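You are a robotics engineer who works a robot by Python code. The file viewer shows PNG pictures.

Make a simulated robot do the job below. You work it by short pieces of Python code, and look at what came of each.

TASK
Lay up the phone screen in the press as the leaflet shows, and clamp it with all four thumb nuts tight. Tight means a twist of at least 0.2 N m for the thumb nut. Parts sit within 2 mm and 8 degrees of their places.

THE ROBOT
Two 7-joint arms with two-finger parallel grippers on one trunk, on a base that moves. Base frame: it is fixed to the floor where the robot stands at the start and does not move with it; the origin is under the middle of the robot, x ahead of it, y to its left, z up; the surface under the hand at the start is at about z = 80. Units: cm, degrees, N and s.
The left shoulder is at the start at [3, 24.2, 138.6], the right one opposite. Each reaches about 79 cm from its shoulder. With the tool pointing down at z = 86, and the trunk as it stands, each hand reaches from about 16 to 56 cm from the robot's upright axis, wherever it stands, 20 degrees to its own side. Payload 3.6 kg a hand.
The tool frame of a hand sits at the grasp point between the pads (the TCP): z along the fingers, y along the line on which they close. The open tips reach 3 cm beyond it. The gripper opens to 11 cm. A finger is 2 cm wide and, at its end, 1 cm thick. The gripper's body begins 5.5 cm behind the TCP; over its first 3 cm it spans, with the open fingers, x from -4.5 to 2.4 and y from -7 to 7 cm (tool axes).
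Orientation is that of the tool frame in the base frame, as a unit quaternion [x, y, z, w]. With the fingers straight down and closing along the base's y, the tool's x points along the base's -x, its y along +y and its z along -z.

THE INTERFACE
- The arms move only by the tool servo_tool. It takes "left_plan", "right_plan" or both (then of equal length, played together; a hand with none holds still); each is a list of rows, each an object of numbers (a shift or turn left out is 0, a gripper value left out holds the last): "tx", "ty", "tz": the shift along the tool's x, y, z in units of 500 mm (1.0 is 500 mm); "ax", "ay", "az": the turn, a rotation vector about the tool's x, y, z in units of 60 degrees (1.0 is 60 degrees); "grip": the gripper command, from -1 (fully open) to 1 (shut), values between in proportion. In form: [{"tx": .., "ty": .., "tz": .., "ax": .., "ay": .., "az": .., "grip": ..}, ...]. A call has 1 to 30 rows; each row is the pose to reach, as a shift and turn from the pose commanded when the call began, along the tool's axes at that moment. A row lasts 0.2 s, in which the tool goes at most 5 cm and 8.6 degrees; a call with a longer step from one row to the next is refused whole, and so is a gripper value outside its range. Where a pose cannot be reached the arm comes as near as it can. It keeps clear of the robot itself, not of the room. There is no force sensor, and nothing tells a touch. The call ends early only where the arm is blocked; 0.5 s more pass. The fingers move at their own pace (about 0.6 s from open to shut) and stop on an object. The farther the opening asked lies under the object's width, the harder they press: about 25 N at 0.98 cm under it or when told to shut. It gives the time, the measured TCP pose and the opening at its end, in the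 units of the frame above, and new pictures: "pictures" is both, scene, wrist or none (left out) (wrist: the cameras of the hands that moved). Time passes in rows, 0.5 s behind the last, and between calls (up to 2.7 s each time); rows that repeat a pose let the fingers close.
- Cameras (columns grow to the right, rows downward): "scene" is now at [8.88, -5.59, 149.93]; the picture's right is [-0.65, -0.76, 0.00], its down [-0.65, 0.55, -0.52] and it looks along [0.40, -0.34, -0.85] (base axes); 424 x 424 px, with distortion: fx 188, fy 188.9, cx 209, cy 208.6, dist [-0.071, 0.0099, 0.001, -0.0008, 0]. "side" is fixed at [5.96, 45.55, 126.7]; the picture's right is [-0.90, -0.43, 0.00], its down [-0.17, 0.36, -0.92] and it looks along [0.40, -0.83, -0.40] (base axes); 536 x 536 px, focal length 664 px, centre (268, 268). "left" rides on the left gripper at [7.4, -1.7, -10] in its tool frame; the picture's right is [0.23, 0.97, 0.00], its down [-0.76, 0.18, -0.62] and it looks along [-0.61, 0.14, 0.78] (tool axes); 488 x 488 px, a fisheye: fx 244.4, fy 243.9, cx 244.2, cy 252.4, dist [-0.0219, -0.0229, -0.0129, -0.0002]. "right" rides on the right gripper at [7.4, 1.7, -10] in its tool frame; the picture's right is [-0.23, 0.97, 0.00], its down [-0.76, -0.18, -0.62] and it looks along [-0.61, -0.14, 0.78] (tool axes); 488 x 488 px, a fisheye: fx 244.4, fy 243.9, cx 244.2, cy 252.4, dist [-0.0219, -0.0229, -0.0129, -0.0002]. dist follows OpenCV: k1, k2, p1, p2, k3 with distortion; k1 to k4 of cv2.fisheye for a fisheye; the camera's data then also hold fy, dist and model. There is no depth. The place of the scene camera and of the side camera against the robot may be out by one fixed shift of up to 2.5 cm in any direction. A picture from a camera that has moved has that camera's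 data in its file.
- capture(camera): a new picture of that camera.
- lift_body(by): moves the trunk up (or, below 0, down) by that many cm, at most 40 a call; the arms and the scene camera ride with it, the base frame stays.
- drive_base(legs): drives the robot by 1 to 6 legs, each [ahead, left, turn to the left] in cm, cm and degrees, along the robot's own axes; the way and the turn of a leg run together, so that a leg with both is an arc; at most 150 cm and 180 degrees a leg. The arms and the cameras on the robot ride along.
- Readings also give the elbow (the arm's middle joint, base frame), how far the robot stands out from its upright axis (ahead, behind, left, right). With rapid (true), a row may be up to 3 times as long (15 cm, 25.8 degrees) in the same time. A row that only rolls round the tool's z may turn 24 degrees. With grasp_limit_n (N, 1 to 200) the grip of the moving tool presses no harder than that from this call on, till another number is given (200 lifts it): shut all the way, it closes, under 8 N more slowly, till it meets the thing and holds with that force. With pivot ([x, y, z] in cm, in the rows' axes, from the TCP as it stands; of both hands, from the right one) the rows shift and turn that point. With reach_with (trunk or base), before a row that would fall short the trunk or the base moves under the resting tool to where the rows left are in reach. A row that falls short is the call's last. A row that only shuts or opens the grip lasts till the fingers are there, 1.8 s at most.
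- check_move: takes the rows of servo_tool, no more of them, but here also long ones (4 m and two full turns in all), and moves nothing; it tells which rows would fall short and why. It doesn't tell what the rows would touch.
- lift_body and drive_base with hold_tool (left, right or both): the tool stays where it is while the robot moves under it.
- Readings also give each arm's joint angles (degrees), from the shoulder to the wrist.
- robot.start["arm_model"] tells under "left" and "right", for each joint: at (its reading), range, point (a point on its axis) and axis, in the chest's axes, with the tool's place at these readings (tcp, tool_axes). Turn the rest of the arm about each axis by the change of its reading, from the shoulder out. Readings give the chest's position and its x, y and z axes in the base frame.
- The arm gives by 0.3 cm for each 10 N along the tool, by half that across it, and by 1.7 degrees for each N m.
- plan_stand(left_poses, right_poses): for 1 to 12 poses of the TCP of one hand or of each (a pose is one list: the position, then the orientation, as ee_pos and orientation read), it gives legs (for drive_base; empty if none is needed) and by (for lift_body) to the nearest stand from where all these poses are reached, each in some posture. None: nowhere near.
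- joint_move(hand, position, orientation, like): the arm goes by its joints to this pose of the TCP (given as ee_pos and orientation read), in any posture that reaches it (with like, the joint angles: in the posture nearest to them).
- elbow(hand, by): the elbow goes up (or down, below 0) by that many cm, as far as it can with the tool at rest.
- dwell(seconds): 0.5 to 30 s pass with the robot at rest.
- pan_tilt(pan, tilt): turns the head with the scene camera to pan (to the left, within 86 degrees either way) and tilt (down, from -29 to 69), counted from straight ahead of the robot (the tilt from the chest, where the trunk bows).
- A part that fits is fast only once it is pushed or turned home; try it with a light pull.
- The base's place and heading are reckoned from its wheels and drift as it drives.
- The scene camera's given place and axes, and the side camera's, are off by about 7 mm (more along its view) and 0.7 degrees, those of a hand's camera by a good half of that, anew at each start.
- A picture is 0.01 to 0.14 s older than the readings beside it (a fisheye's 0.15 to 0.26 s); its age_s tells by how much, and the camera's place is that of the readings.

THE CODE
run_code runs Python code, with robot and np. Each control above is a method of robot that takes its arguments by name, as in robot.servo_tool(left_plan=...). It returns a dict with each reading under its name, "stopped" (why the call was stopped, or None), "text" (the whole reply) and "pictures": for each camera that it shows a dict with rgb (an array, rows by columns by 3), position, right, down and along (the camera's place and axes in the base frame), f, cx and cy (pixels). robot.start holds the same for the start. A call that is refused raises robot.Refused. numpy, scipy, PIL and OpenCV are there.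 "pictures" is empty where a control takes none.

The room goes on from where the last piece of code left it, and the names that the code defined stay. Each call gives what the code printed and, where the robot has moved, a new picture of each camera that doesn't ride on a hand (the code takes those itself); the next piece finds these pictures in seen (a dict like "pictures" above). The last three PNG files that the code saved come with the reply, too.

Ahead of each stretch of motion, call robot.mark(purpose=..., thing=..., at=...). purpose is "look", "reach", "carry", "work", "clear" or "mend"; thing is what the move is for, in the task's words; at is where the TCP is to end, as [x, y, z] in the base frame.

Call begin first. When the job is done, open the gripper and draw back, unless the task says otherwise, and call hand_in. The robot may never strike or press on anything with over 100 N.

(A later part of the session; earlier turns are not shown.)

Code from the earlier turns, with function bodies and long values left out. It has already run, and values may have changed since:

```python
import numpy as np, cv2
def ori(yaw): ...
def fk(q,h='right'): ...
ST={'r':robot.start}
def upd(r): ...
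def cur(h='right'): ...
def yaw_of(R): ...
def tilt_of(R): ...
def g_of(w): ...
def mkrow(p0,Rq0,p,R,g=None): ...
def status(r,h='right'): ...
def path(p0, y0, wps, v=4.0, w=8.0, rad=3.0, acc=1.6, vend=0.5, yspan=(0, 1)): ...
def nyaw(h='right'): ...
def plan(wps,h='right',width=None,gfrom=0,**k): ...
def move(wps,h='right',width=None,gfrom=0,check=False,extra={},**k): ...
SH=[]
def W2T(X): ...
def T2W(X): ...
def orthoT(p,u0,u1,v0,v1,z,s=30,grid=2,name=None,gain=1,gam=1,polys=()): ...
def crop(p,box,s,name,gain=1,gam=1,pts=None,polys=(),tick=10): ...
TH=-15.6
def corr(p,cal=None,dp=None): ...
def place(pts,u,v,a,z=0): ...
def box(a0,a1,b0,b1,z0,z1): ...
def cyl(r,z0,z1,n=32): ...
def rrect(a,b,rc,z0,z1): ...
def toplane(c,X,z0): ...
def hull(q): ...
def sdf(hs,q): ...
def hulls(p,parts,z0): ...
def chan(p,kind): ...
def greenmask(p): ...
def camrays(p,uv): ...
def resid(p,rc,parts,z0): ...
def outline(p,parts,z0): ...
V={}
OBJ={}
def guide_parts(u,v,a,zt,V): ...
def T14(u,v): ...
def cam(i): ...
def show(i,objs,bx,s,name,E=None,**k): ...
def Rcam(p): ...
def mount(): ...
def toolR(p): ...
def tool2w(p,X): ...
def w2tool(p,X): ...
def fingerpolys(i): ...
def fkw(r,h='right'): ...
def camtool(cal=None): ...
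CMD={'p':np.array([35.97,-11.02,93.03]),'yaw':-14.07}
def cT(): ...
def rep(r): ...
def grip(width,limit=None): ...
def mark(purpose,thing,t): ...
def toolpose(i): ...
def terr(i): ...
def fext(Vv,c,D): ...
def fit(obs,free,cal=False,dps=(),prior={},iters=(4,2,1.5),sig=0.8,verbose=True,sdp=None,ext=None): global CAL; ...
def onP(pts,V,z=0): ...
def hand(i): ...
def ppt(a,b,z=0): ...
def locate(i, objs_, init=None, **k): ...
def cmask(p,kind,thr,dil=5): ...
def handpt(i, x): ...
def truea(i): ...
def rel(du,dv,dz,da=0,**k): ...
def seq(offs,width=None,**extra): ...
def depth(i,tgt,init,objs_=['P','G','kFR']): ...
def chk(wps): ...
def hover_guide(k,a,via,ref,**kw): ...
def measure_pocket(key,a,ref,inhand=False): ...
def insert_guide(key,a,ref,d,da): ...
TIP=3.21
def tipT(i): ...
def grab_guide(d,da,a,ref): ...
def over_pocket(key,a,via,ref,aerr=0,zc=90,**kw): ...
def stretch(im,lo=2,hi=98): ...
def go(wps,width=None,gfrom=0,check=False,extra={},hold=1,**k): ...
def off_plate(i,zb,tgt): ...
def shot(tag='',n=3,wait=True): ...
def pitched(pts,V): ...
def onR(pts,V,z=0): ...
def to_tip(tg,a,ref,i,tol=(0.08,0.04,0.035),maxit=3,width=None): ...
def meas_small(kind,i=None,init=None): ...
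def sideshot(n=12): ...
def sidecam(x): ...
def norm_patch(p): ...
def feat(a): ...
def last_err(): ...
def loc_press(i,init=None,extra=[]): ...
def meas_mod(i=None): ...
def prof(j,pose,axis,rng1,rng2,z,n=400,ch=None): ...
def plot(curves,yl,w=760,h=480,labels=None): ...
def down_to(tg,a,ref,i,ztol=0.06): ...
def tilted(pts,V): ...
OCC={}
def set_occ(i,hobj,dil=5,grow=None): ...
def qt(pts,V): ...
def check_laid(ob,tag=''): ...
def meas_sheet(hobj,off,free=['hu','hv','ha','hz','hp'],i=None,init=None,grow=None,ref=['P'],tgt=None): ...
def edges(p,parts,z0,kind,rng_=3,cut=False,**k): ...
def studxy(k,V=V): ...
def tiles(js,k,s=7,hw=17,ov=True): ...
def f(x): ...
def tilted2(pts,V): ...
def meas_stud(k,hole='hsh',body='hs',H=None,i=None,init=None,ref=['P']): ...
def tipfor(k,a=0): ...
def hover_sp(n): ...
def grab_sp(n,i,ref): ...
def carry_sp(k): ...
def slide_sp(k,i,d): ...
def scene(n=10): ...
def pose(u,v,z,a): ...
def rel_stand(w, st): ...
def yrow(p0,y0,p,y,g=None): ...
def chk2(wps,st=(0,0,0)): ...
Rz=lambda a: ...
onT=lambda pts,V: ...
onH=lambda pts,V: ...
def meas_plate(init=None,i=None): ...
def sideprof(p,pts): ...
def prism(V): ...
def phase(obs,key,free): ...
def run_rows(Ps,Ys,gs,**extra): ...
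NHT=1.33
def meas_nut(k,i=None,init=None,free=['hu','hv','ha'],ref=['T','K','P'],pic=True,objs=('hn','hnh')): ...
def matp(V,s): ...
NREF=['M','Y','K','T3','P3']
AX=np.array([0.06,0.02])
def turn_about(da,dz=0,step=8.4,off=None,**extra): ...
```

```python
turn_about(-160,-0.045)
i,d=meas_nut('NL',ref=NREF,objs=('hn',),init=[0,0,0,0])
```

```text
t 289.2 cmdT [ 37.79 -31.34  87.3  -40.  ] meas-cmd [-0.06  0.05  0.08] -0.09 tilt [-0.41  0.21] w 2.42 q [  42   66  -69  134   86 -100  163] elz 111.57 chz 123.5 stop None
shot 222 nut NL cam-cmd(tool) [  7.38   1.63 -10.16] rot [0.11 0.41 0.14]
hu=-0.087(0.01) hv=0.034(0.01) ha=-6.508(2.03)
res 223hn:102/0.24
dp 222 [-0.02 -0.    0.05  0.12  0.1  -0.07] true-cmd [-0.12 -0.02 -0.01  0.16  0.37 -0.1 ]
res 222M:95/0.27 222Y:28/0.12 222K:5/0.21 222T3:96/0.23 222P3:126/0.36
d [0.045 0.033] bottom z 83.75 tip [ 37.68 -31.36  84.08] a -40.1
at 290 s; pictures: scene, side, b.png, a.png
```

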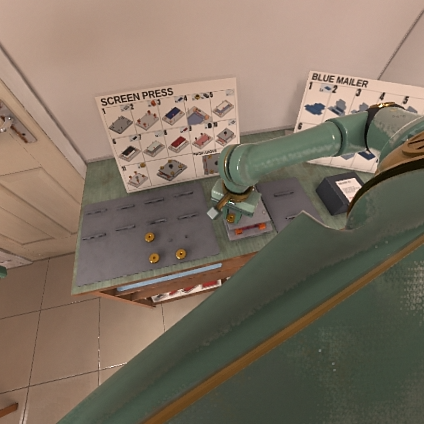

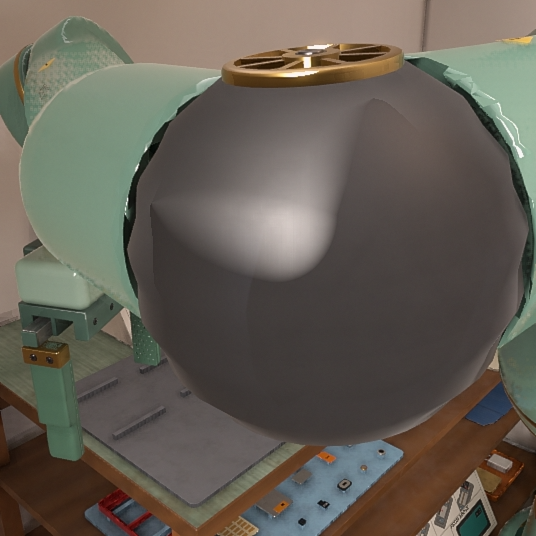

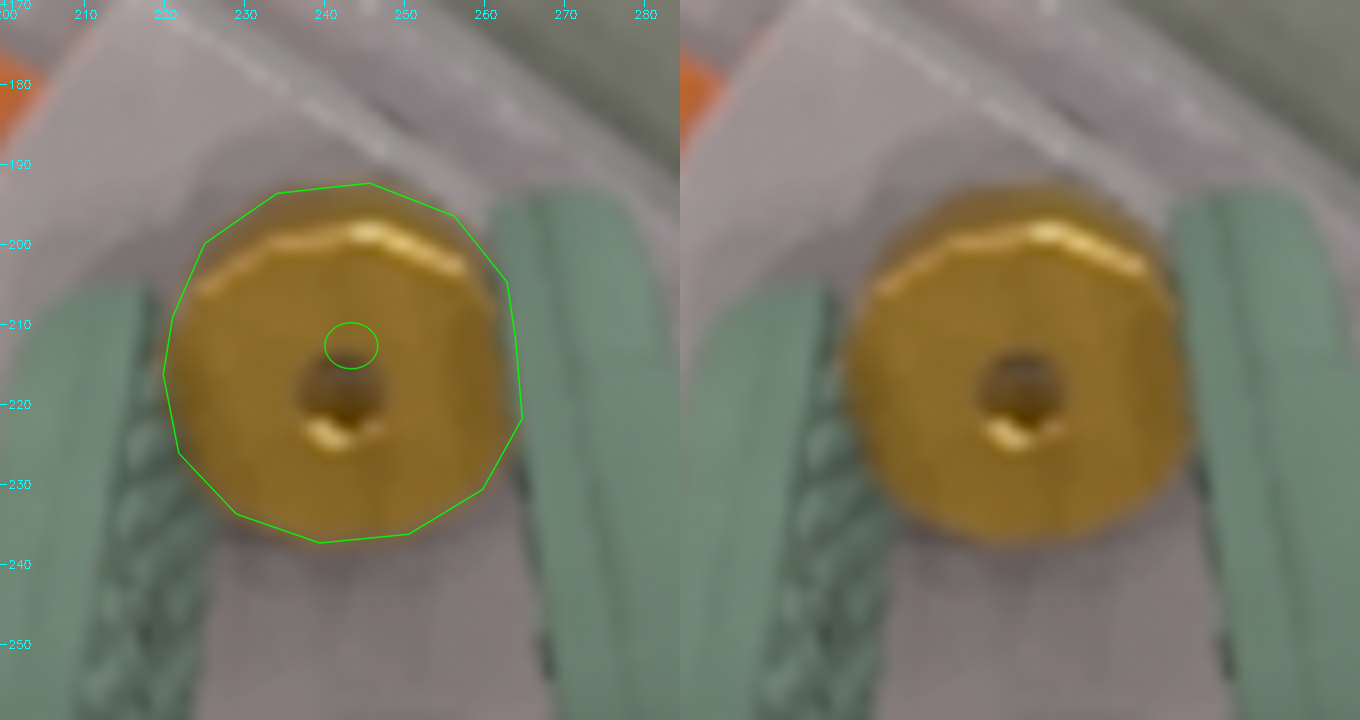

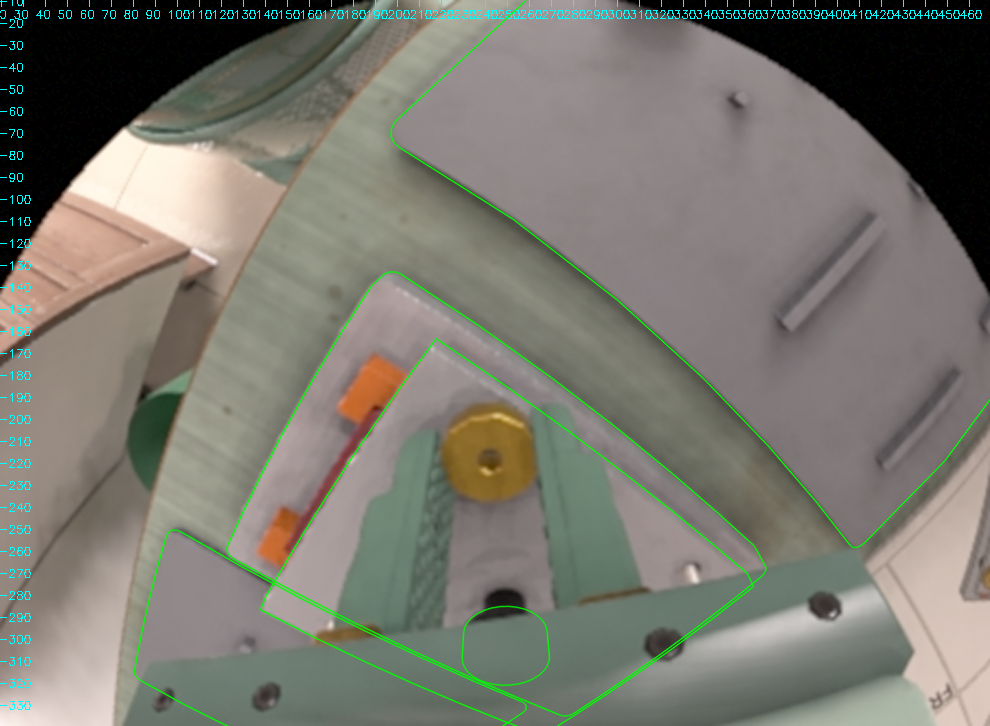

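```python
def roll_rows(a0,a1,step=23.0,soft=True):
    # pure rolls, easing in and out
    D=abs(a1-a0);s=[]
    if soft and D>70:
        n=int(np.ceil((D-24)/step));s=[12]+[(D-24)/n]*n+[12]
    else:
        n=int(np.ceil(D/step));s=[D/n]*n
    return a0+np.sign(a1-a0)*np.cumsum(s)
def wind_back(ctr,da,w=3.8):
    c=cT();As=[c[3],c[3]+5]+list(roll_rows(c[3]+5,c[3]+da))
    Ps=[CMD['p']]+[T2W(np.array(ctr,float))]*(len(As)-1)
    return run_rows(Ps,[a+TH for a in As],[g_of(w)]*len(As))
CT=[37.69,-31.27,87.33]
print(chk2([CT+[a] for a in np.linspace(-30,290,9)]))
wind_back(CT,330)
i=shot('NL open',n=6);V.update(hu=0.06,hv=0.02,hz=-2.1,ha=-8);set_occ(i,'hn',dil=7);locate(i,NREF,init=[-0.05,0.06,-0.15,0])
def nut_on(k,i,free=('u','v','a')):
    t=tipT(i);h=hand(i);V['hz']=NZ[k]-t[2]-TIP
    fit([(h,'hn')],['hu','hv','ha'],iters=(3,2,1.5))
    b=handpt(i,[V['hu'],V['hv'],V['hz']]);print('tip',np.round(t,2),'nut - stud',np.round(b[:2]-studxy(k),2))
    show(h,['hn'],(190,170,300,270),8,'b.png',gam=0.7)
NZ={'NL':83.75+NHT}
nut_on('NL',i)
```

```text
every row is in reach
t 294.0 cmdT [ 37.69 -31.27  87.33 290.  ] meas-cmd [ 0.03 -0.05 -0.07] 0.06 tilt [-0.17  0.16] w 3.82 q [  47   66  -76  134   84  -97 -167] elz 112.05 chz 123.5 stop None
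shot 224 NL open cam-cmd(tool) [  7.37   1.82 -10.04] rot [0.14 0.04 0.09]
dp 224 [ 0.07 -0.03 -0.    0.16  0.01 -0.18] true-cmd [ 0.11  0.01 -0.19  0.07  0.13 -0.09]
res 224M:86/0.42 224K:3/0.63 224T3:82/0.25 224P3:123/0.31
hu=-0.033(0.01) hv=-0.148(0.01) ha=-8.586(1.83)
res 225hn:121/0.27
tip [ 37.8  -31.26  83.93] nut - stud [-0.02 -0.04]
at 294 s; pictures: scene, side, b.png
```

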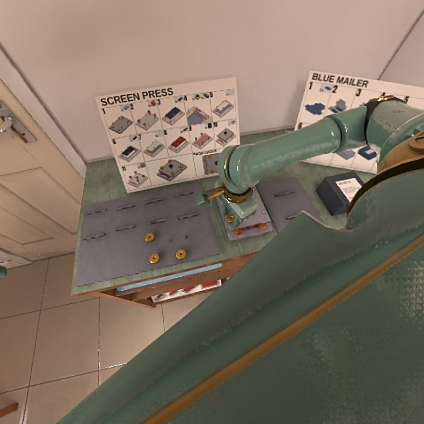

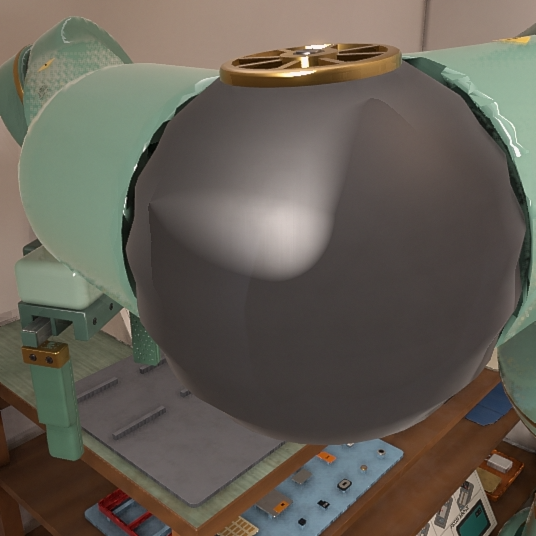

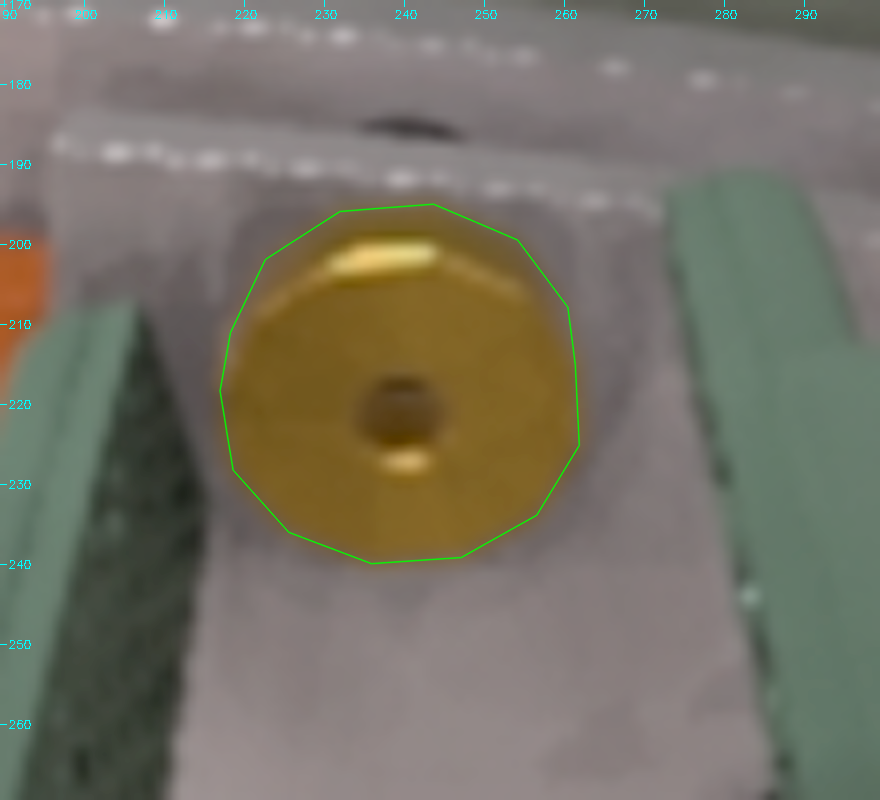

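```python
def stroke(ctr,da,step=23.0):
    c=cT();P1=T2W(np.array(ctr,float));mv=np.linalg.norm(P1-CMD['p'])>1e-6
    As=([c[3]] if mv else [])+[c[3]]+list(roll_rows(c[3],c[3]+da,step))
    gs=([None] if mv else [])+[1.0]*(len(As)-mv)
    return run_rows([P1]*len(As),[a+TH for a in As],gs)
CT=[37.58,-31.24,87.33]
stroke(CT,-330)
V.update(hu=0.0,hv=0.02)
i,d=meas_nut('NL',ref=NREF,objs=('hn',),init=[0,0,-0.1,0])
```

```text
t 298.6 cmdT [ 37.58 -31.24  87.33 -40.  ] meas-cmd [-0.04 -0.02 -0.05] -0.19 tilt [0. 0.] w 2.58 q [  40   65  -68  134   85 -101  164] elz 110.67 chz 123.51 stop None
shot 226 nut NL cam-cmd(tool) [ 7.4   1.75 -9.85] rot [ 0.01 -0.07  0.37]
hu=0.014(0.01) hv=0.016(0.01) ha=-5.979(1.88)
res 227hn:118/0.21
dp 226 [-0.01 -0.02  0.14  0.1   0.06 -0.04] true-cmd [ 0.01 -0.02 -0.23 -0.05 -0.07 -0.23]
res 226M:95/0.35 226Y:30/0.21 226T3:89/0.25 226P3:126/0.32
d [0.063 0.017] bottom z 83.71 tip [ 37.59 -31.26  83.89] a -40.23
at 299 s; pictures: scene, side, b.png, a.png
```

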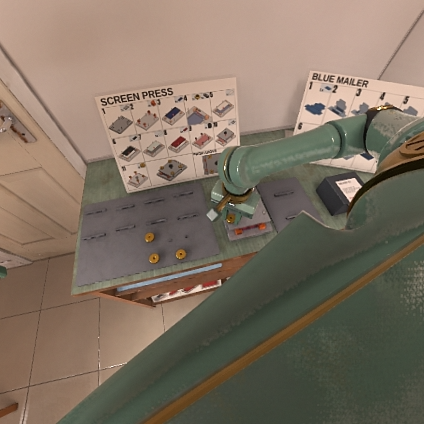

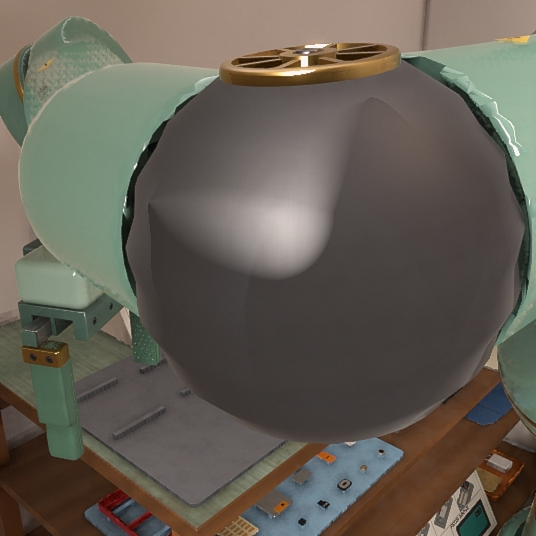

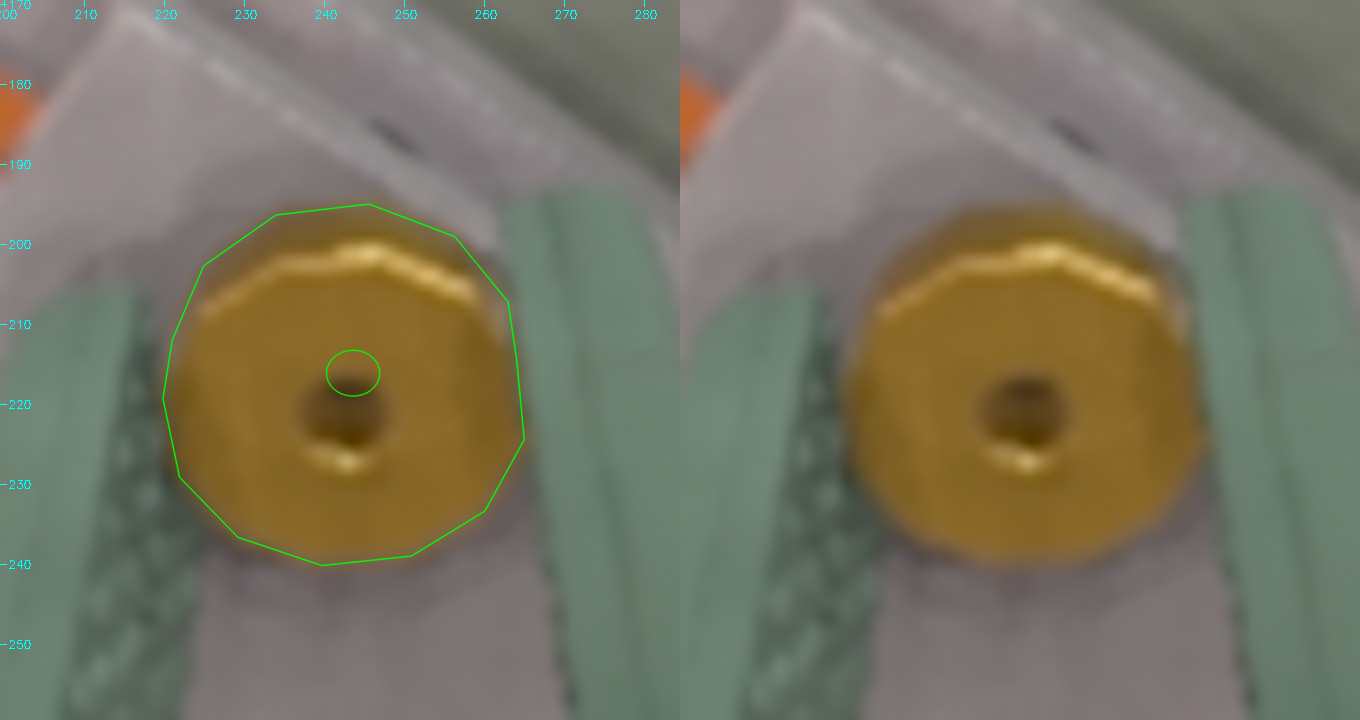

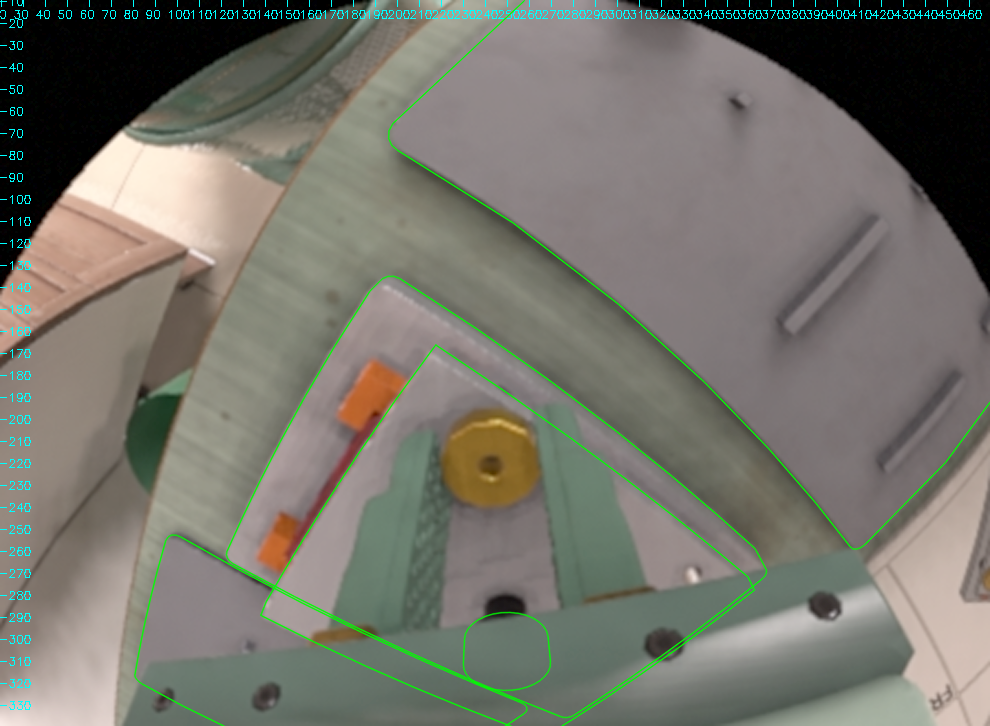

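```python
def nut_z(k,i):
    # height of the nut if it sits on the stud's axis
    V.update(xu=studxy(k)[0],xv=studxy(k)[1],xa=truea(i)+V['ha'],xz=handpt(i,[V['hu'],V['hv'],V['hz']])[2])
    OBJ['xn']=(lambda V:[place(prism(V),V['xu'],V['xv'],V['xa'],V['xz'])],84.6,'yellow',{'step':1.0,'usegm':False})
    o=OCC.pop(id(SH[i]['rgb']),None);fit([(i,'xn')],['xz','xa'],iters=(2,1.5),verbose=False)
    if o is not None:OCC[id(SH[i]['rgb'])]=o
    print('shot',i,'a',round(SH[i]['cyaw']-TH),'nut bottom',round(V['xz']-NHT,3),'phase',round(V['xa']%30,1));return V['xz']-NHT
for j in (218,220,222,224,226):nut_z('NL',j)
CT=[37.60,-31.25,87.28]
wind_back(CT,330);stroke(CT,-330)
i,d=meas_nut('NL',ref=NREF,objs=('hn',),init=[0,0,-0.2,0]);nut_z('NL',i)
```

```text
shot 218 a 275 nut bottom 83.884 phase 27.6
shot 220 a 120 nut bottom 83.796 phase 21.0
shot 222 a -40 nut bottom 83.752 phase 11.2
shot 224 a 290 nut bottom 83.809 phase 13.3
shot 226 a -40 nut bottom 83.655 phase 10.0
t 303.4 cmdT [ 37.6  -31.25  87.28 290.  ] meas-cmd [ 0.02 -0.18 -0.05] 0.06 tilt [-0.08  0.08] w 3.79 q [  46   66  -75  134   84  -98 -167] elz 112.17 chz 123.51 stop None
t 307.5 cmdT [ 37.6  -31.25  87.28 -40.  ] meas-cmd [ 0.06 -0.2  -0.1 ] -0.45 tilt [-0.1   0.05] w 2.56 q [  39   65  -67  134   85 -101  163] elz 110.79 chz 123.51 stop None
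shot 228 nut NL cam-cmd(tool) [ 7.31  1.61 -9.79] rot [-0.02  0.06  0.41]
hu=-0.037(0.01) hv=0.015(0.01) ha=-6.676(1.98)
res 229hn:118/0.23
dp 228 [-0.03  0.05 -0.12  0.2   0.12 -0.08] true-cmd [ 0.04 -0.09 -0.35  0.01  0.07 -0.52]
res 228M:91/0.40 228Y:30/0.18 228T3:89/0.26 228P3:121/0.32
d [0.053 0.061] bottom z 83.54 tip [ 37.64 -31.34  83.72] a -40.52
shot 228 a -40 nut bottom 83.551 phase 10.4
at 308 s; pictures: scene, side, b.png, a.png
```

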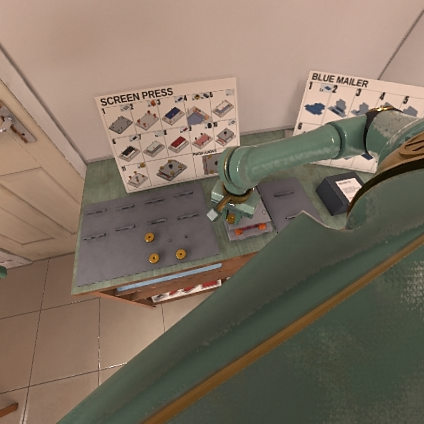

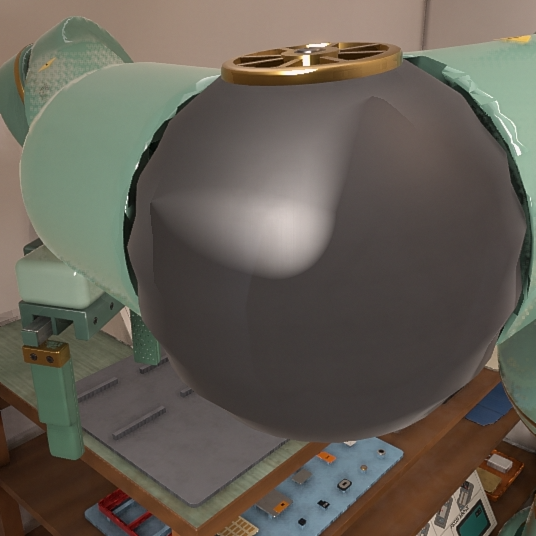

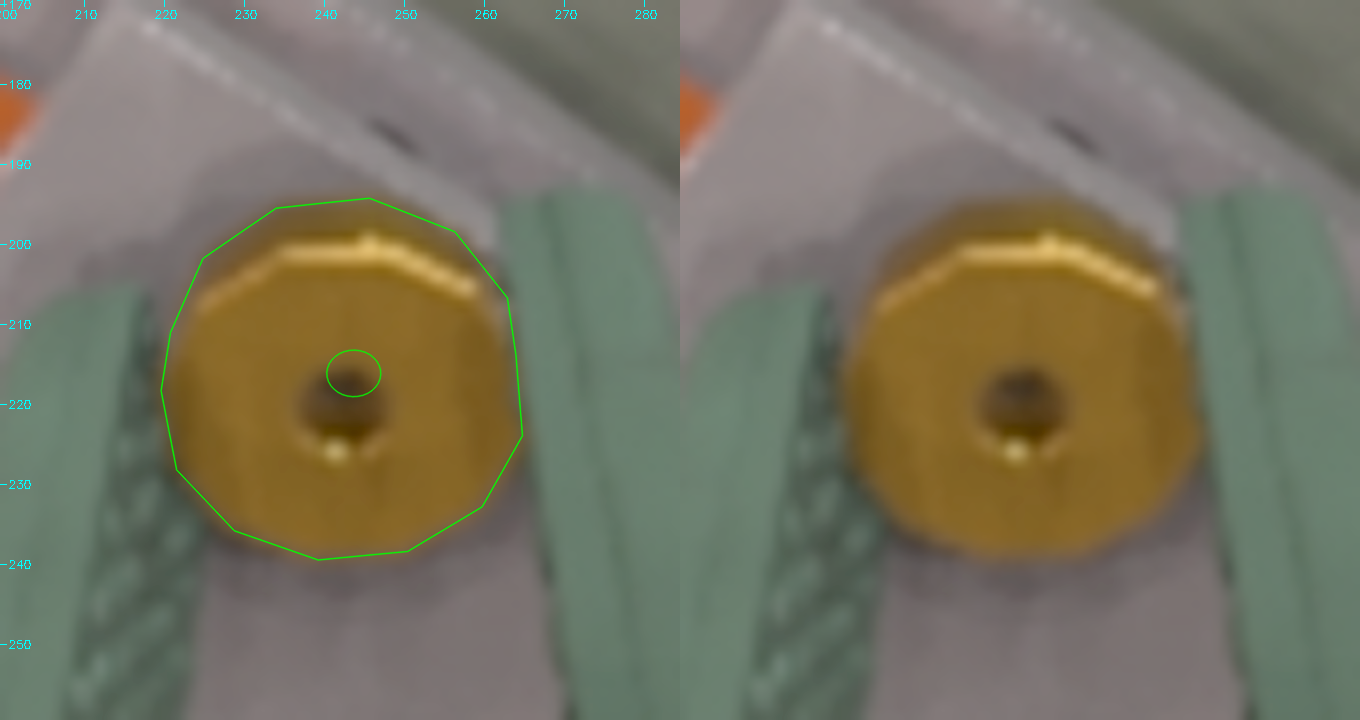

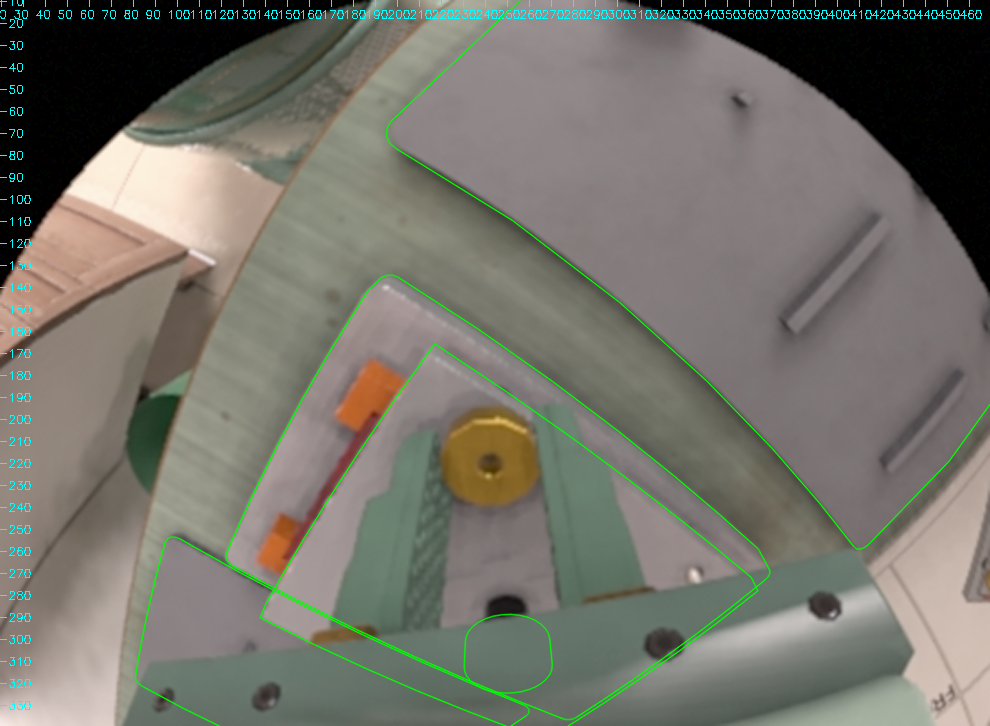

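```python
def lag():
    p,R=cur();return (yaw_of(R)-CMD['yaw']+180)%360-180
def piece(da,step=16):
    c=cT();As=list(roll_rows(c[3],c[3]+da,step,soft=False))
    run_rows([CMD['p']]*len(As),[a+TH for a in As],[None]*len(As))
def state(k,pic=True):
    i=shot('turn',n=5);h=hand(i);phase([(h,'hn')],'ha',['hu','hv']);set_occ(i,'hn',dil=7);locate(i,NREF,init=[0,0,-0.25,lag()],verbose=False)
    z=nut_z(k,i);print('  lag',round(lag(),2),'seen',round(terr(i)[5],2),'ha',round(V['ha'],1),'w',ST['r']['right_width'],'tip',np.round(tipT(i),2),'err',np.round(terr(i)[:3],2))
    if pic:show(h,[],(190,170,300,270),8,'b.png',gam=0.7)
    return i
CT=[37.60,-31.23,87.33]
wind_back(CT,330);stroke(CT,-85,16);i=state('NL')
```

```text
t 312.3 cmdT [ 37.6  -31.23  87.33 290.  ] meas-cmd [-0.01  0.04 -0.13] 0.06 tilt [-0.08  0.08] w 3.75 q [  46   66  -74  134   84  -98 -167] elz 112.1 chz 123.51 stop None
t 314.4 cmdT [ 37.6  -31.23  87.33 205.  ] meas-cmd [ 0.02  0.01 -0.18] -0.11 tilt [0.21 0.25] w 2.43 q [ 44  66 -72 134  84 -98 -82] elz 112.01 chz 123.61 stop None
shot 230 turn cam-cmd(tool) [ 7.3   1.88 -9.99] rot [0.09 0.09 0.14]
shot 230 a 205 nut bottom 83.638 phase 12.4
  lag -0.22 seen -0.39 ha 14.4 w 2.43 tip [ 37.78 -31.2   83.97] err [ 0.18  0.03 -0.15]
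at 315 s; pictures: scene, side, b.png
```

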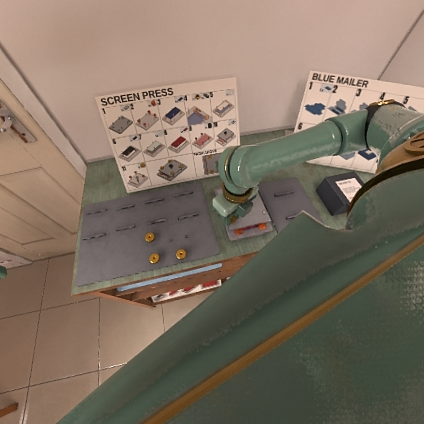

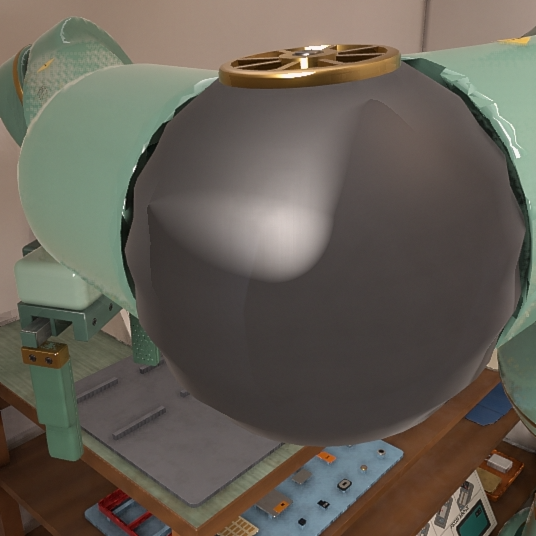

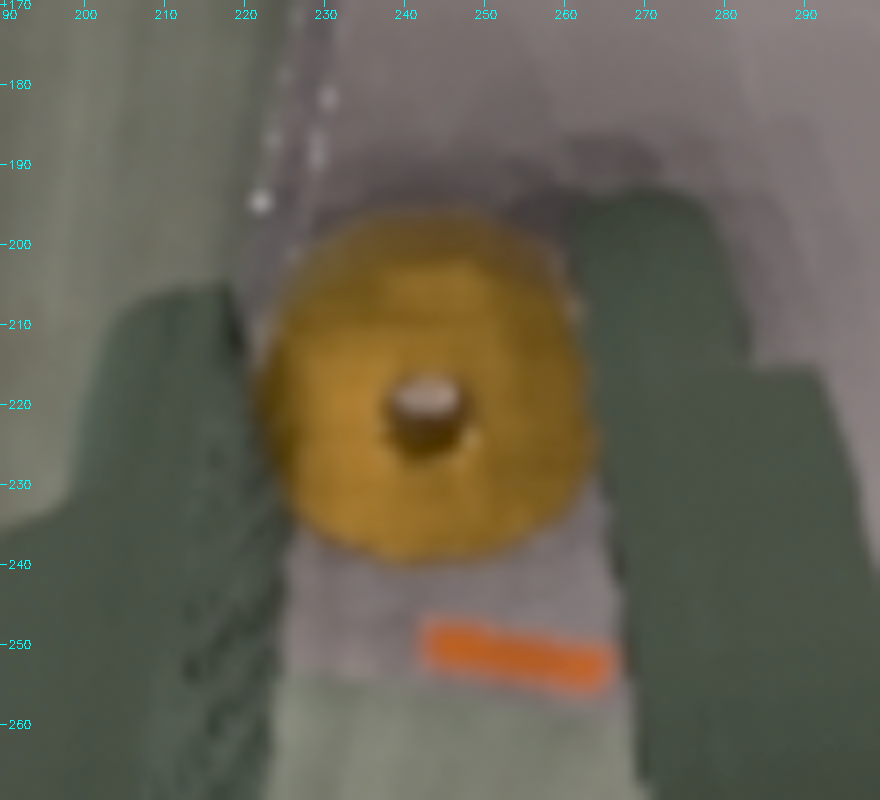

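```python
piece(-80);i=state('NL')
```

```text
t 316.2 cmdT [ 37.6  -31.23  87.33 125.  ] meas-cmd [-0.02 -0.16 -0.07] -0.18 tilt [0.16 0.03] w 2.43 q [ 43  66 -72 134  84 -99  -2] elz 111.94 chz 123.77 stop None
shot 232 turn cam-cmd(tool) [ 7.39  1.78 -9.97] rot [0.09 0.06 0.18]
shot 232 a 125 nut bottom 83.53 phase 0.5
  lag -0.28 seen -0.49 ha -14.9 w 2.43 tip [ 37.76 -31.41  83.91] err [ 0.16 -0.18 -0.21]
at 317 s; pictures: scene, side, b.png
```

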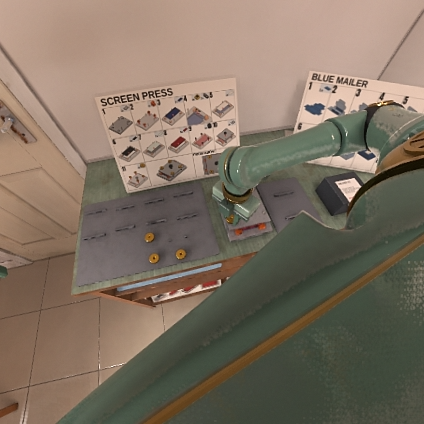

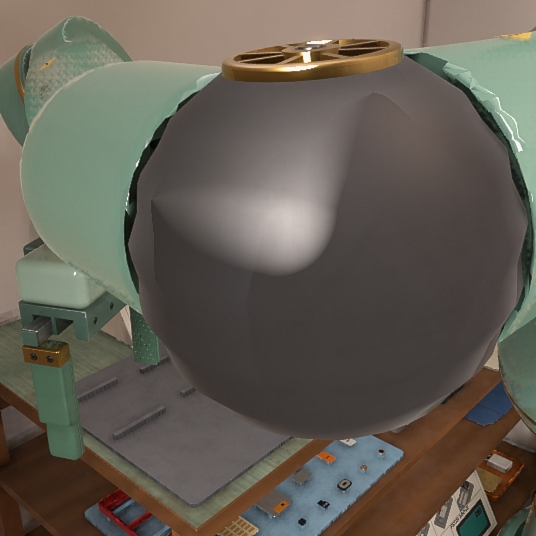

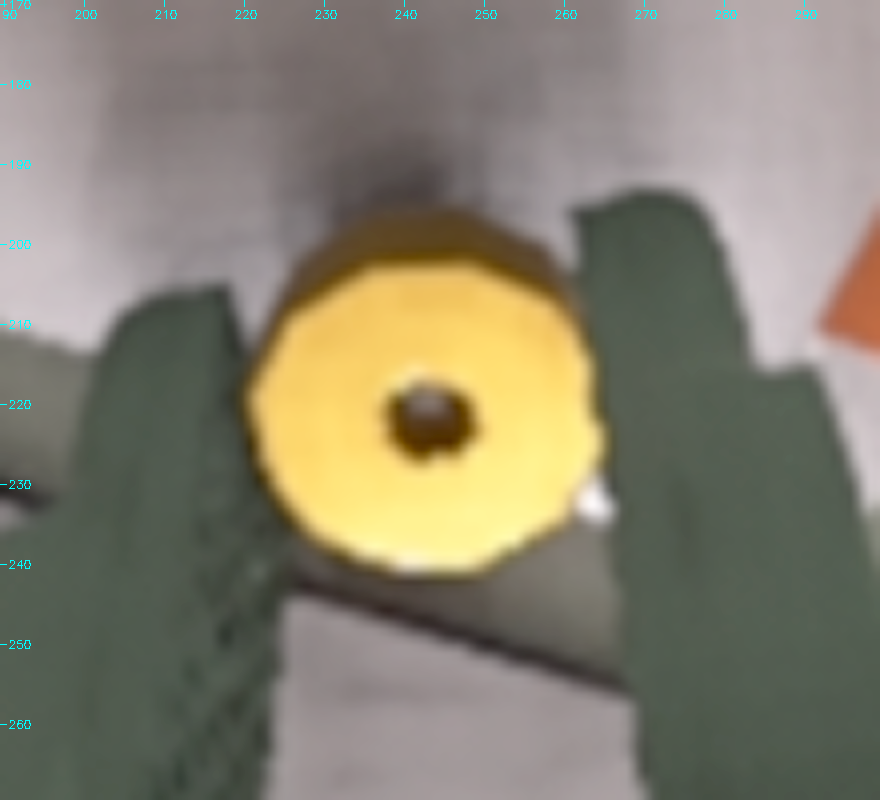

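```python
piece(-80);i=state('NL')
```

```text
t 318.0 cmdT [ 37.6  -31.23  87.33  45.  ] meas-cmd [-0.19 -0.01 -0.13] -0.22 tilt [-0.16 -0.28] w 2.43 q [  42   65  -70  134   84 -100   79] elz 111.51 chz 123.77 stop None
shot 234 turn cam-cmd(tool) [ 7.61  1.82 -9.93] rot [0.14 0.2  0.17]
shot 234 a 45 nut bottom 83.44 phase 3.2
  lag -0.22 seen -0.33 ha -9.6 w 2.43 tip [ 37.49 -31.41  83.96] err [-0.11 -0.18 -0.16]
at 318 s; pictures: scene, side, b.png
```

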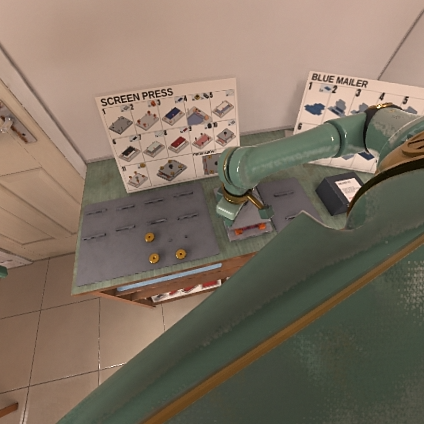

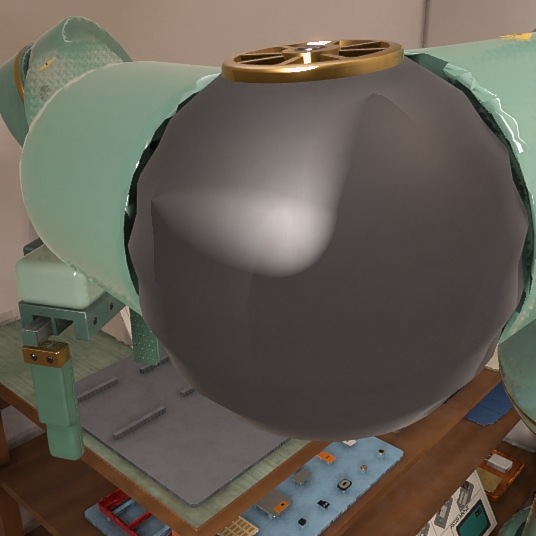

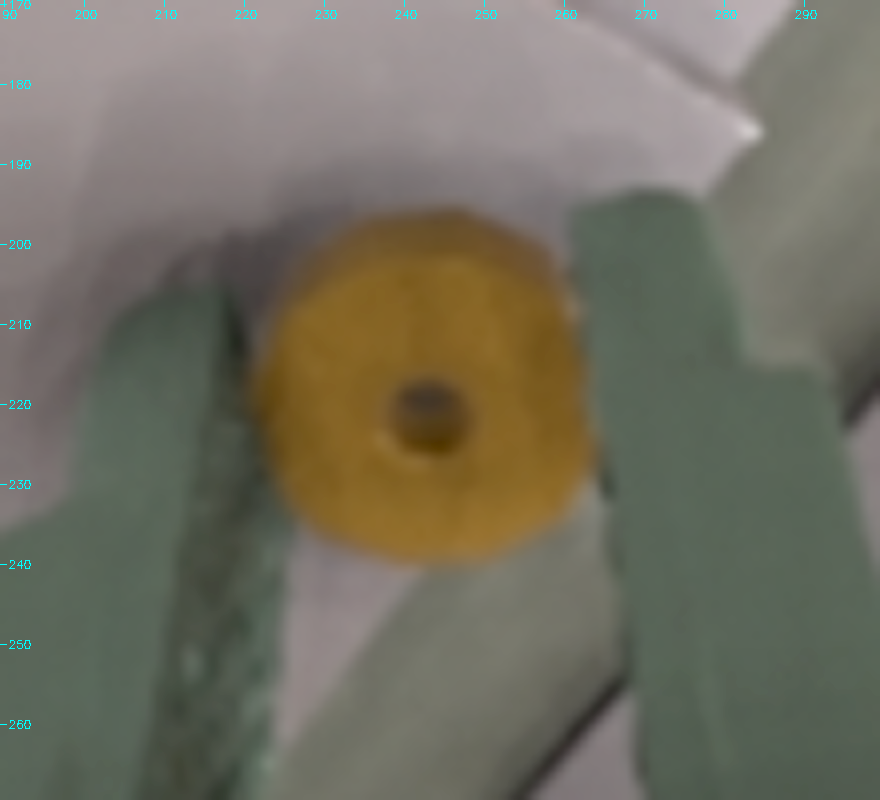

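```python
piece(-85);i=state('NL')
```

```text
t 320.0 cmdT [ 37.6  -31.23  87.33 -40.  ] meas-cmd [-0.09  0.02 -0.09] -0.19 tilt [-0.41  0.21] w 2.43 q [  40   65  -68  134   85 -101  163] elz 111.1 chz 123.67 stop None
shot 236 turn cam-cmd(tool) [  7.52   1.6  -10.01] rot [0.27 0.48 0.45]
shot 236 a -40 nut bottom 83.49 phase 14.1
  lag -0.25 seen -0.35 ha -9.5 w 2.43 tip [ 37.5  -31.22  83.82] err [-0.1   0.01 -0.3 ]
at 321 s; pictures: scene, side, b.png
```

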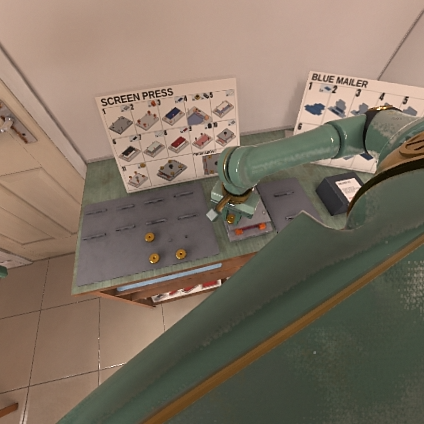

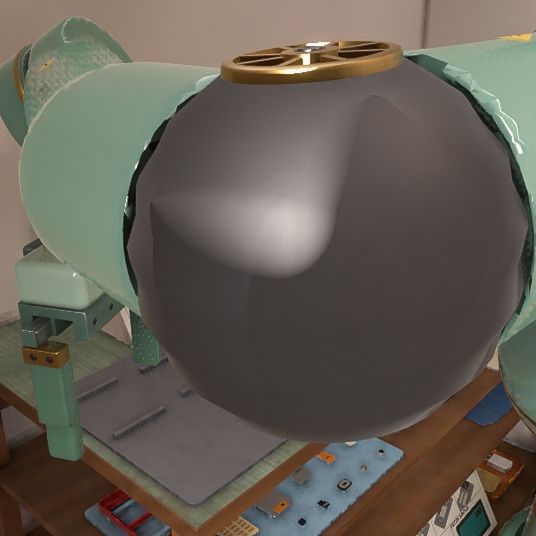

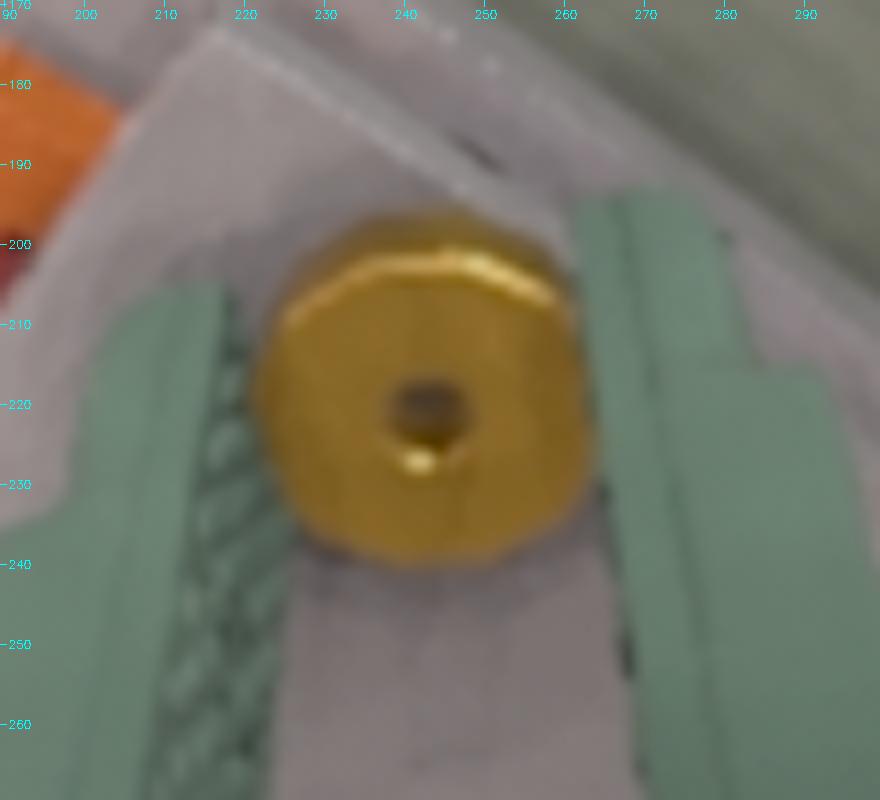

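```python
CT=[37.62,-31.26,87.33]
wind_back(CT,330)
i=shot('NL open',n=5);V.update(hu=0.05,hv=0.0,hz=-2.3);set_occ(i,'hn',dil=9);locate(i,NREF,init=[0.05,0.0,-0.15,0],verbose=2);NZ['NL']=83.49+NHT;nut_on('NL',i);nut_z('NL',i)
stroke(CT,-70,14);i=state('NL')
```

```text
t 324.8 cmdT [ 37.62 -31.26  87.33 290.  ] meas-cmd [-0.   -0.03 -0.14] -0.03 tilt [-0.17  0.16] w 3.83 q [  46   66  -75  134   84  -97 -167] elz 112.19 chz 123.67 stop None
shot 238 NL open cam-cmd(tool) [ 7.4   1.58 -9.9 ] rot [0.12 0.19 0.11]
dp 238 [ 0.01 -0.06  0.01  0.29 -0.03 -0.01] true-cmd [ 0.01 -0.02 -0.19  0.16  0.12 -0.1 ]
hu=0.012(0.01) hv=0.005(0.01) ha=-6.435(1.83)
res 239hn:120/0.17
tip [ 37.63 -31.28  83.93] nut - stud [-0.04 -0.05]
shot 238 a 290 nut bottom 83.55 phase 14.6
t 327.2 cmdT [ 37.62 -31.26  87.33 220.  ] meas-cmd [-0.15 -0.18 -0.2 ] -0.5 tilt [-0.07  0.34] w 2.58 q [ 45  66 -73 134  84 -98 -97] elz 112.05 chz 123.67 stop None
shot 240 turn cam-cmd(tool) [ 7.07  1.62 -9.85] rot [0.28 0.   0.63]
shot 240 a 220 nut bottom 83.552 phase 3.6
  lag -0.5 seen -0.75 ha -7.2 w 2.58 tip [ 37.64 -31.21  83.95] err [ 0.02  0.05 -0.17]
at 328 s; pictures: scene, side, b.png
```

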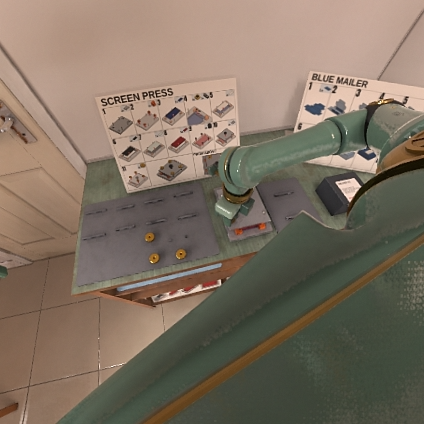

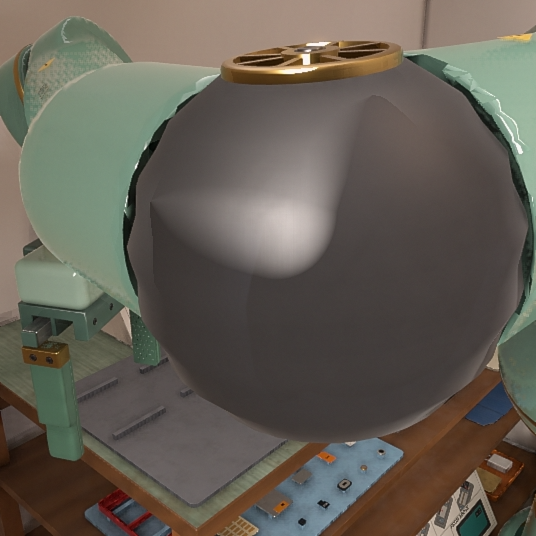

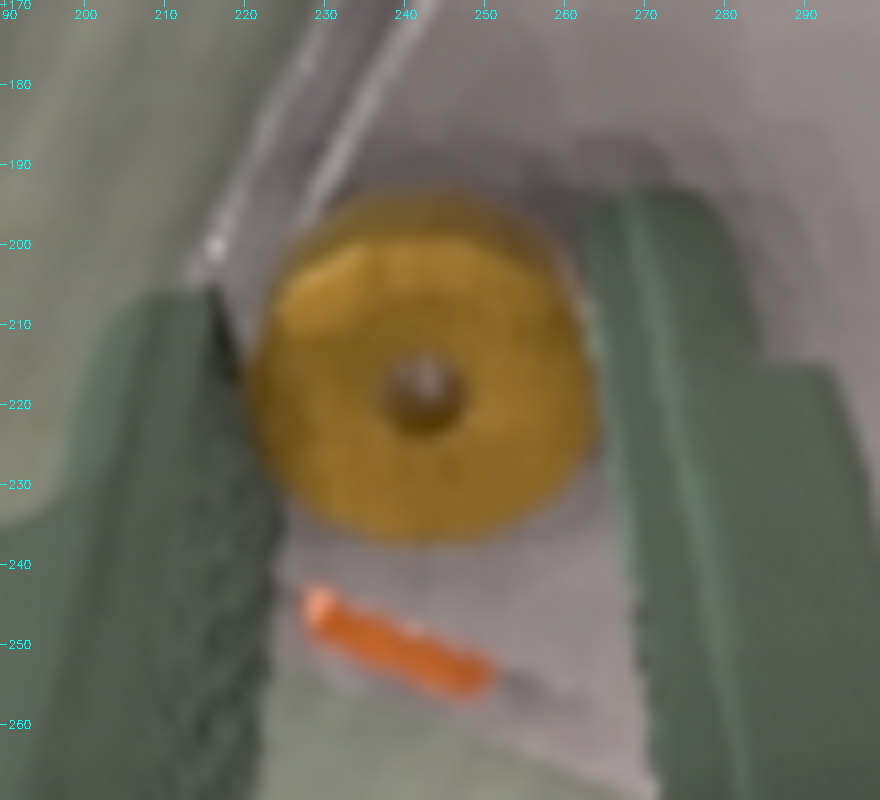

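```python
for da in (-80,-80,-100):
    piece(da);i=state('NL')
    if lag()>0.1:break
```

```text
t 329.2 cmdT [ 37.62 -31.26  87.33 140.  ] meas-cmd [-0.04 -0.12 -0.08] -0.19 tilt [-0.1   0.05] w 2.49 q [ 43  66 -72 134  84 -99 -17] elz 111.72 chz 123.7 stop None
shot 242 turn cam-cmd(tool) [ 7.36  1.79 -9.74] rot [-0.14 -0.19  0.18]
shot 242 a 140 nut bottom 83.445 phase 18.6
  lag -0.19 seen -0.37 ha 2.3 w 2.49 tip [ 37.78 -31.34  83.88] err [ 0.16 -0.08 -0.24]
t 331.0 cmdT [ 37.62 -31.26  87.33  60.  ] meas-cmd [-0.08  0.04 -0.05] -0.2 tilt [-0.15  0.06] w 2.47 q [  41   65  -70  134   85 -100   63] elz 111.58 chz 123.7 stop None
shot 244 turn cam-cmd(tool) [ 7.42  1.85 -9.88] rot [-0.23 -0.05  0.23]
shot 244 a 60 nut bottom 83.426 phase 20.3
  lag -0.35 seen -0.46 ha -7.7 w 2.43 tip [ 37.63 -31.33  83.99] err [ 0.01 -0.07 -0.13]
t 333.3 cmdT [ 37.62 -31.26  87.33 -40.  ] meas-cmd [-0.07  0.02 -0.07] 0.57 tilt [-0.05  0.15] w 2.53 q [  39   65  -67  134   85 -101  162] elz 111.14 chz 123.7 stop None
shot 246 turn cam-cmd(tool) [ 7.44  1.51 -9.89] rot [-0.11  0.1  -0.3 ]
shot 246 a -40 nut bottom 83.453 phase 17.3
  lag 0.42 seen 0.47 ha -0.6 w 2.48 tip [ 37.59 -31.28  83.91] err [-0.03 -0.02 -0.21]
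at 334 s; pictures: scene, side, b.png
```

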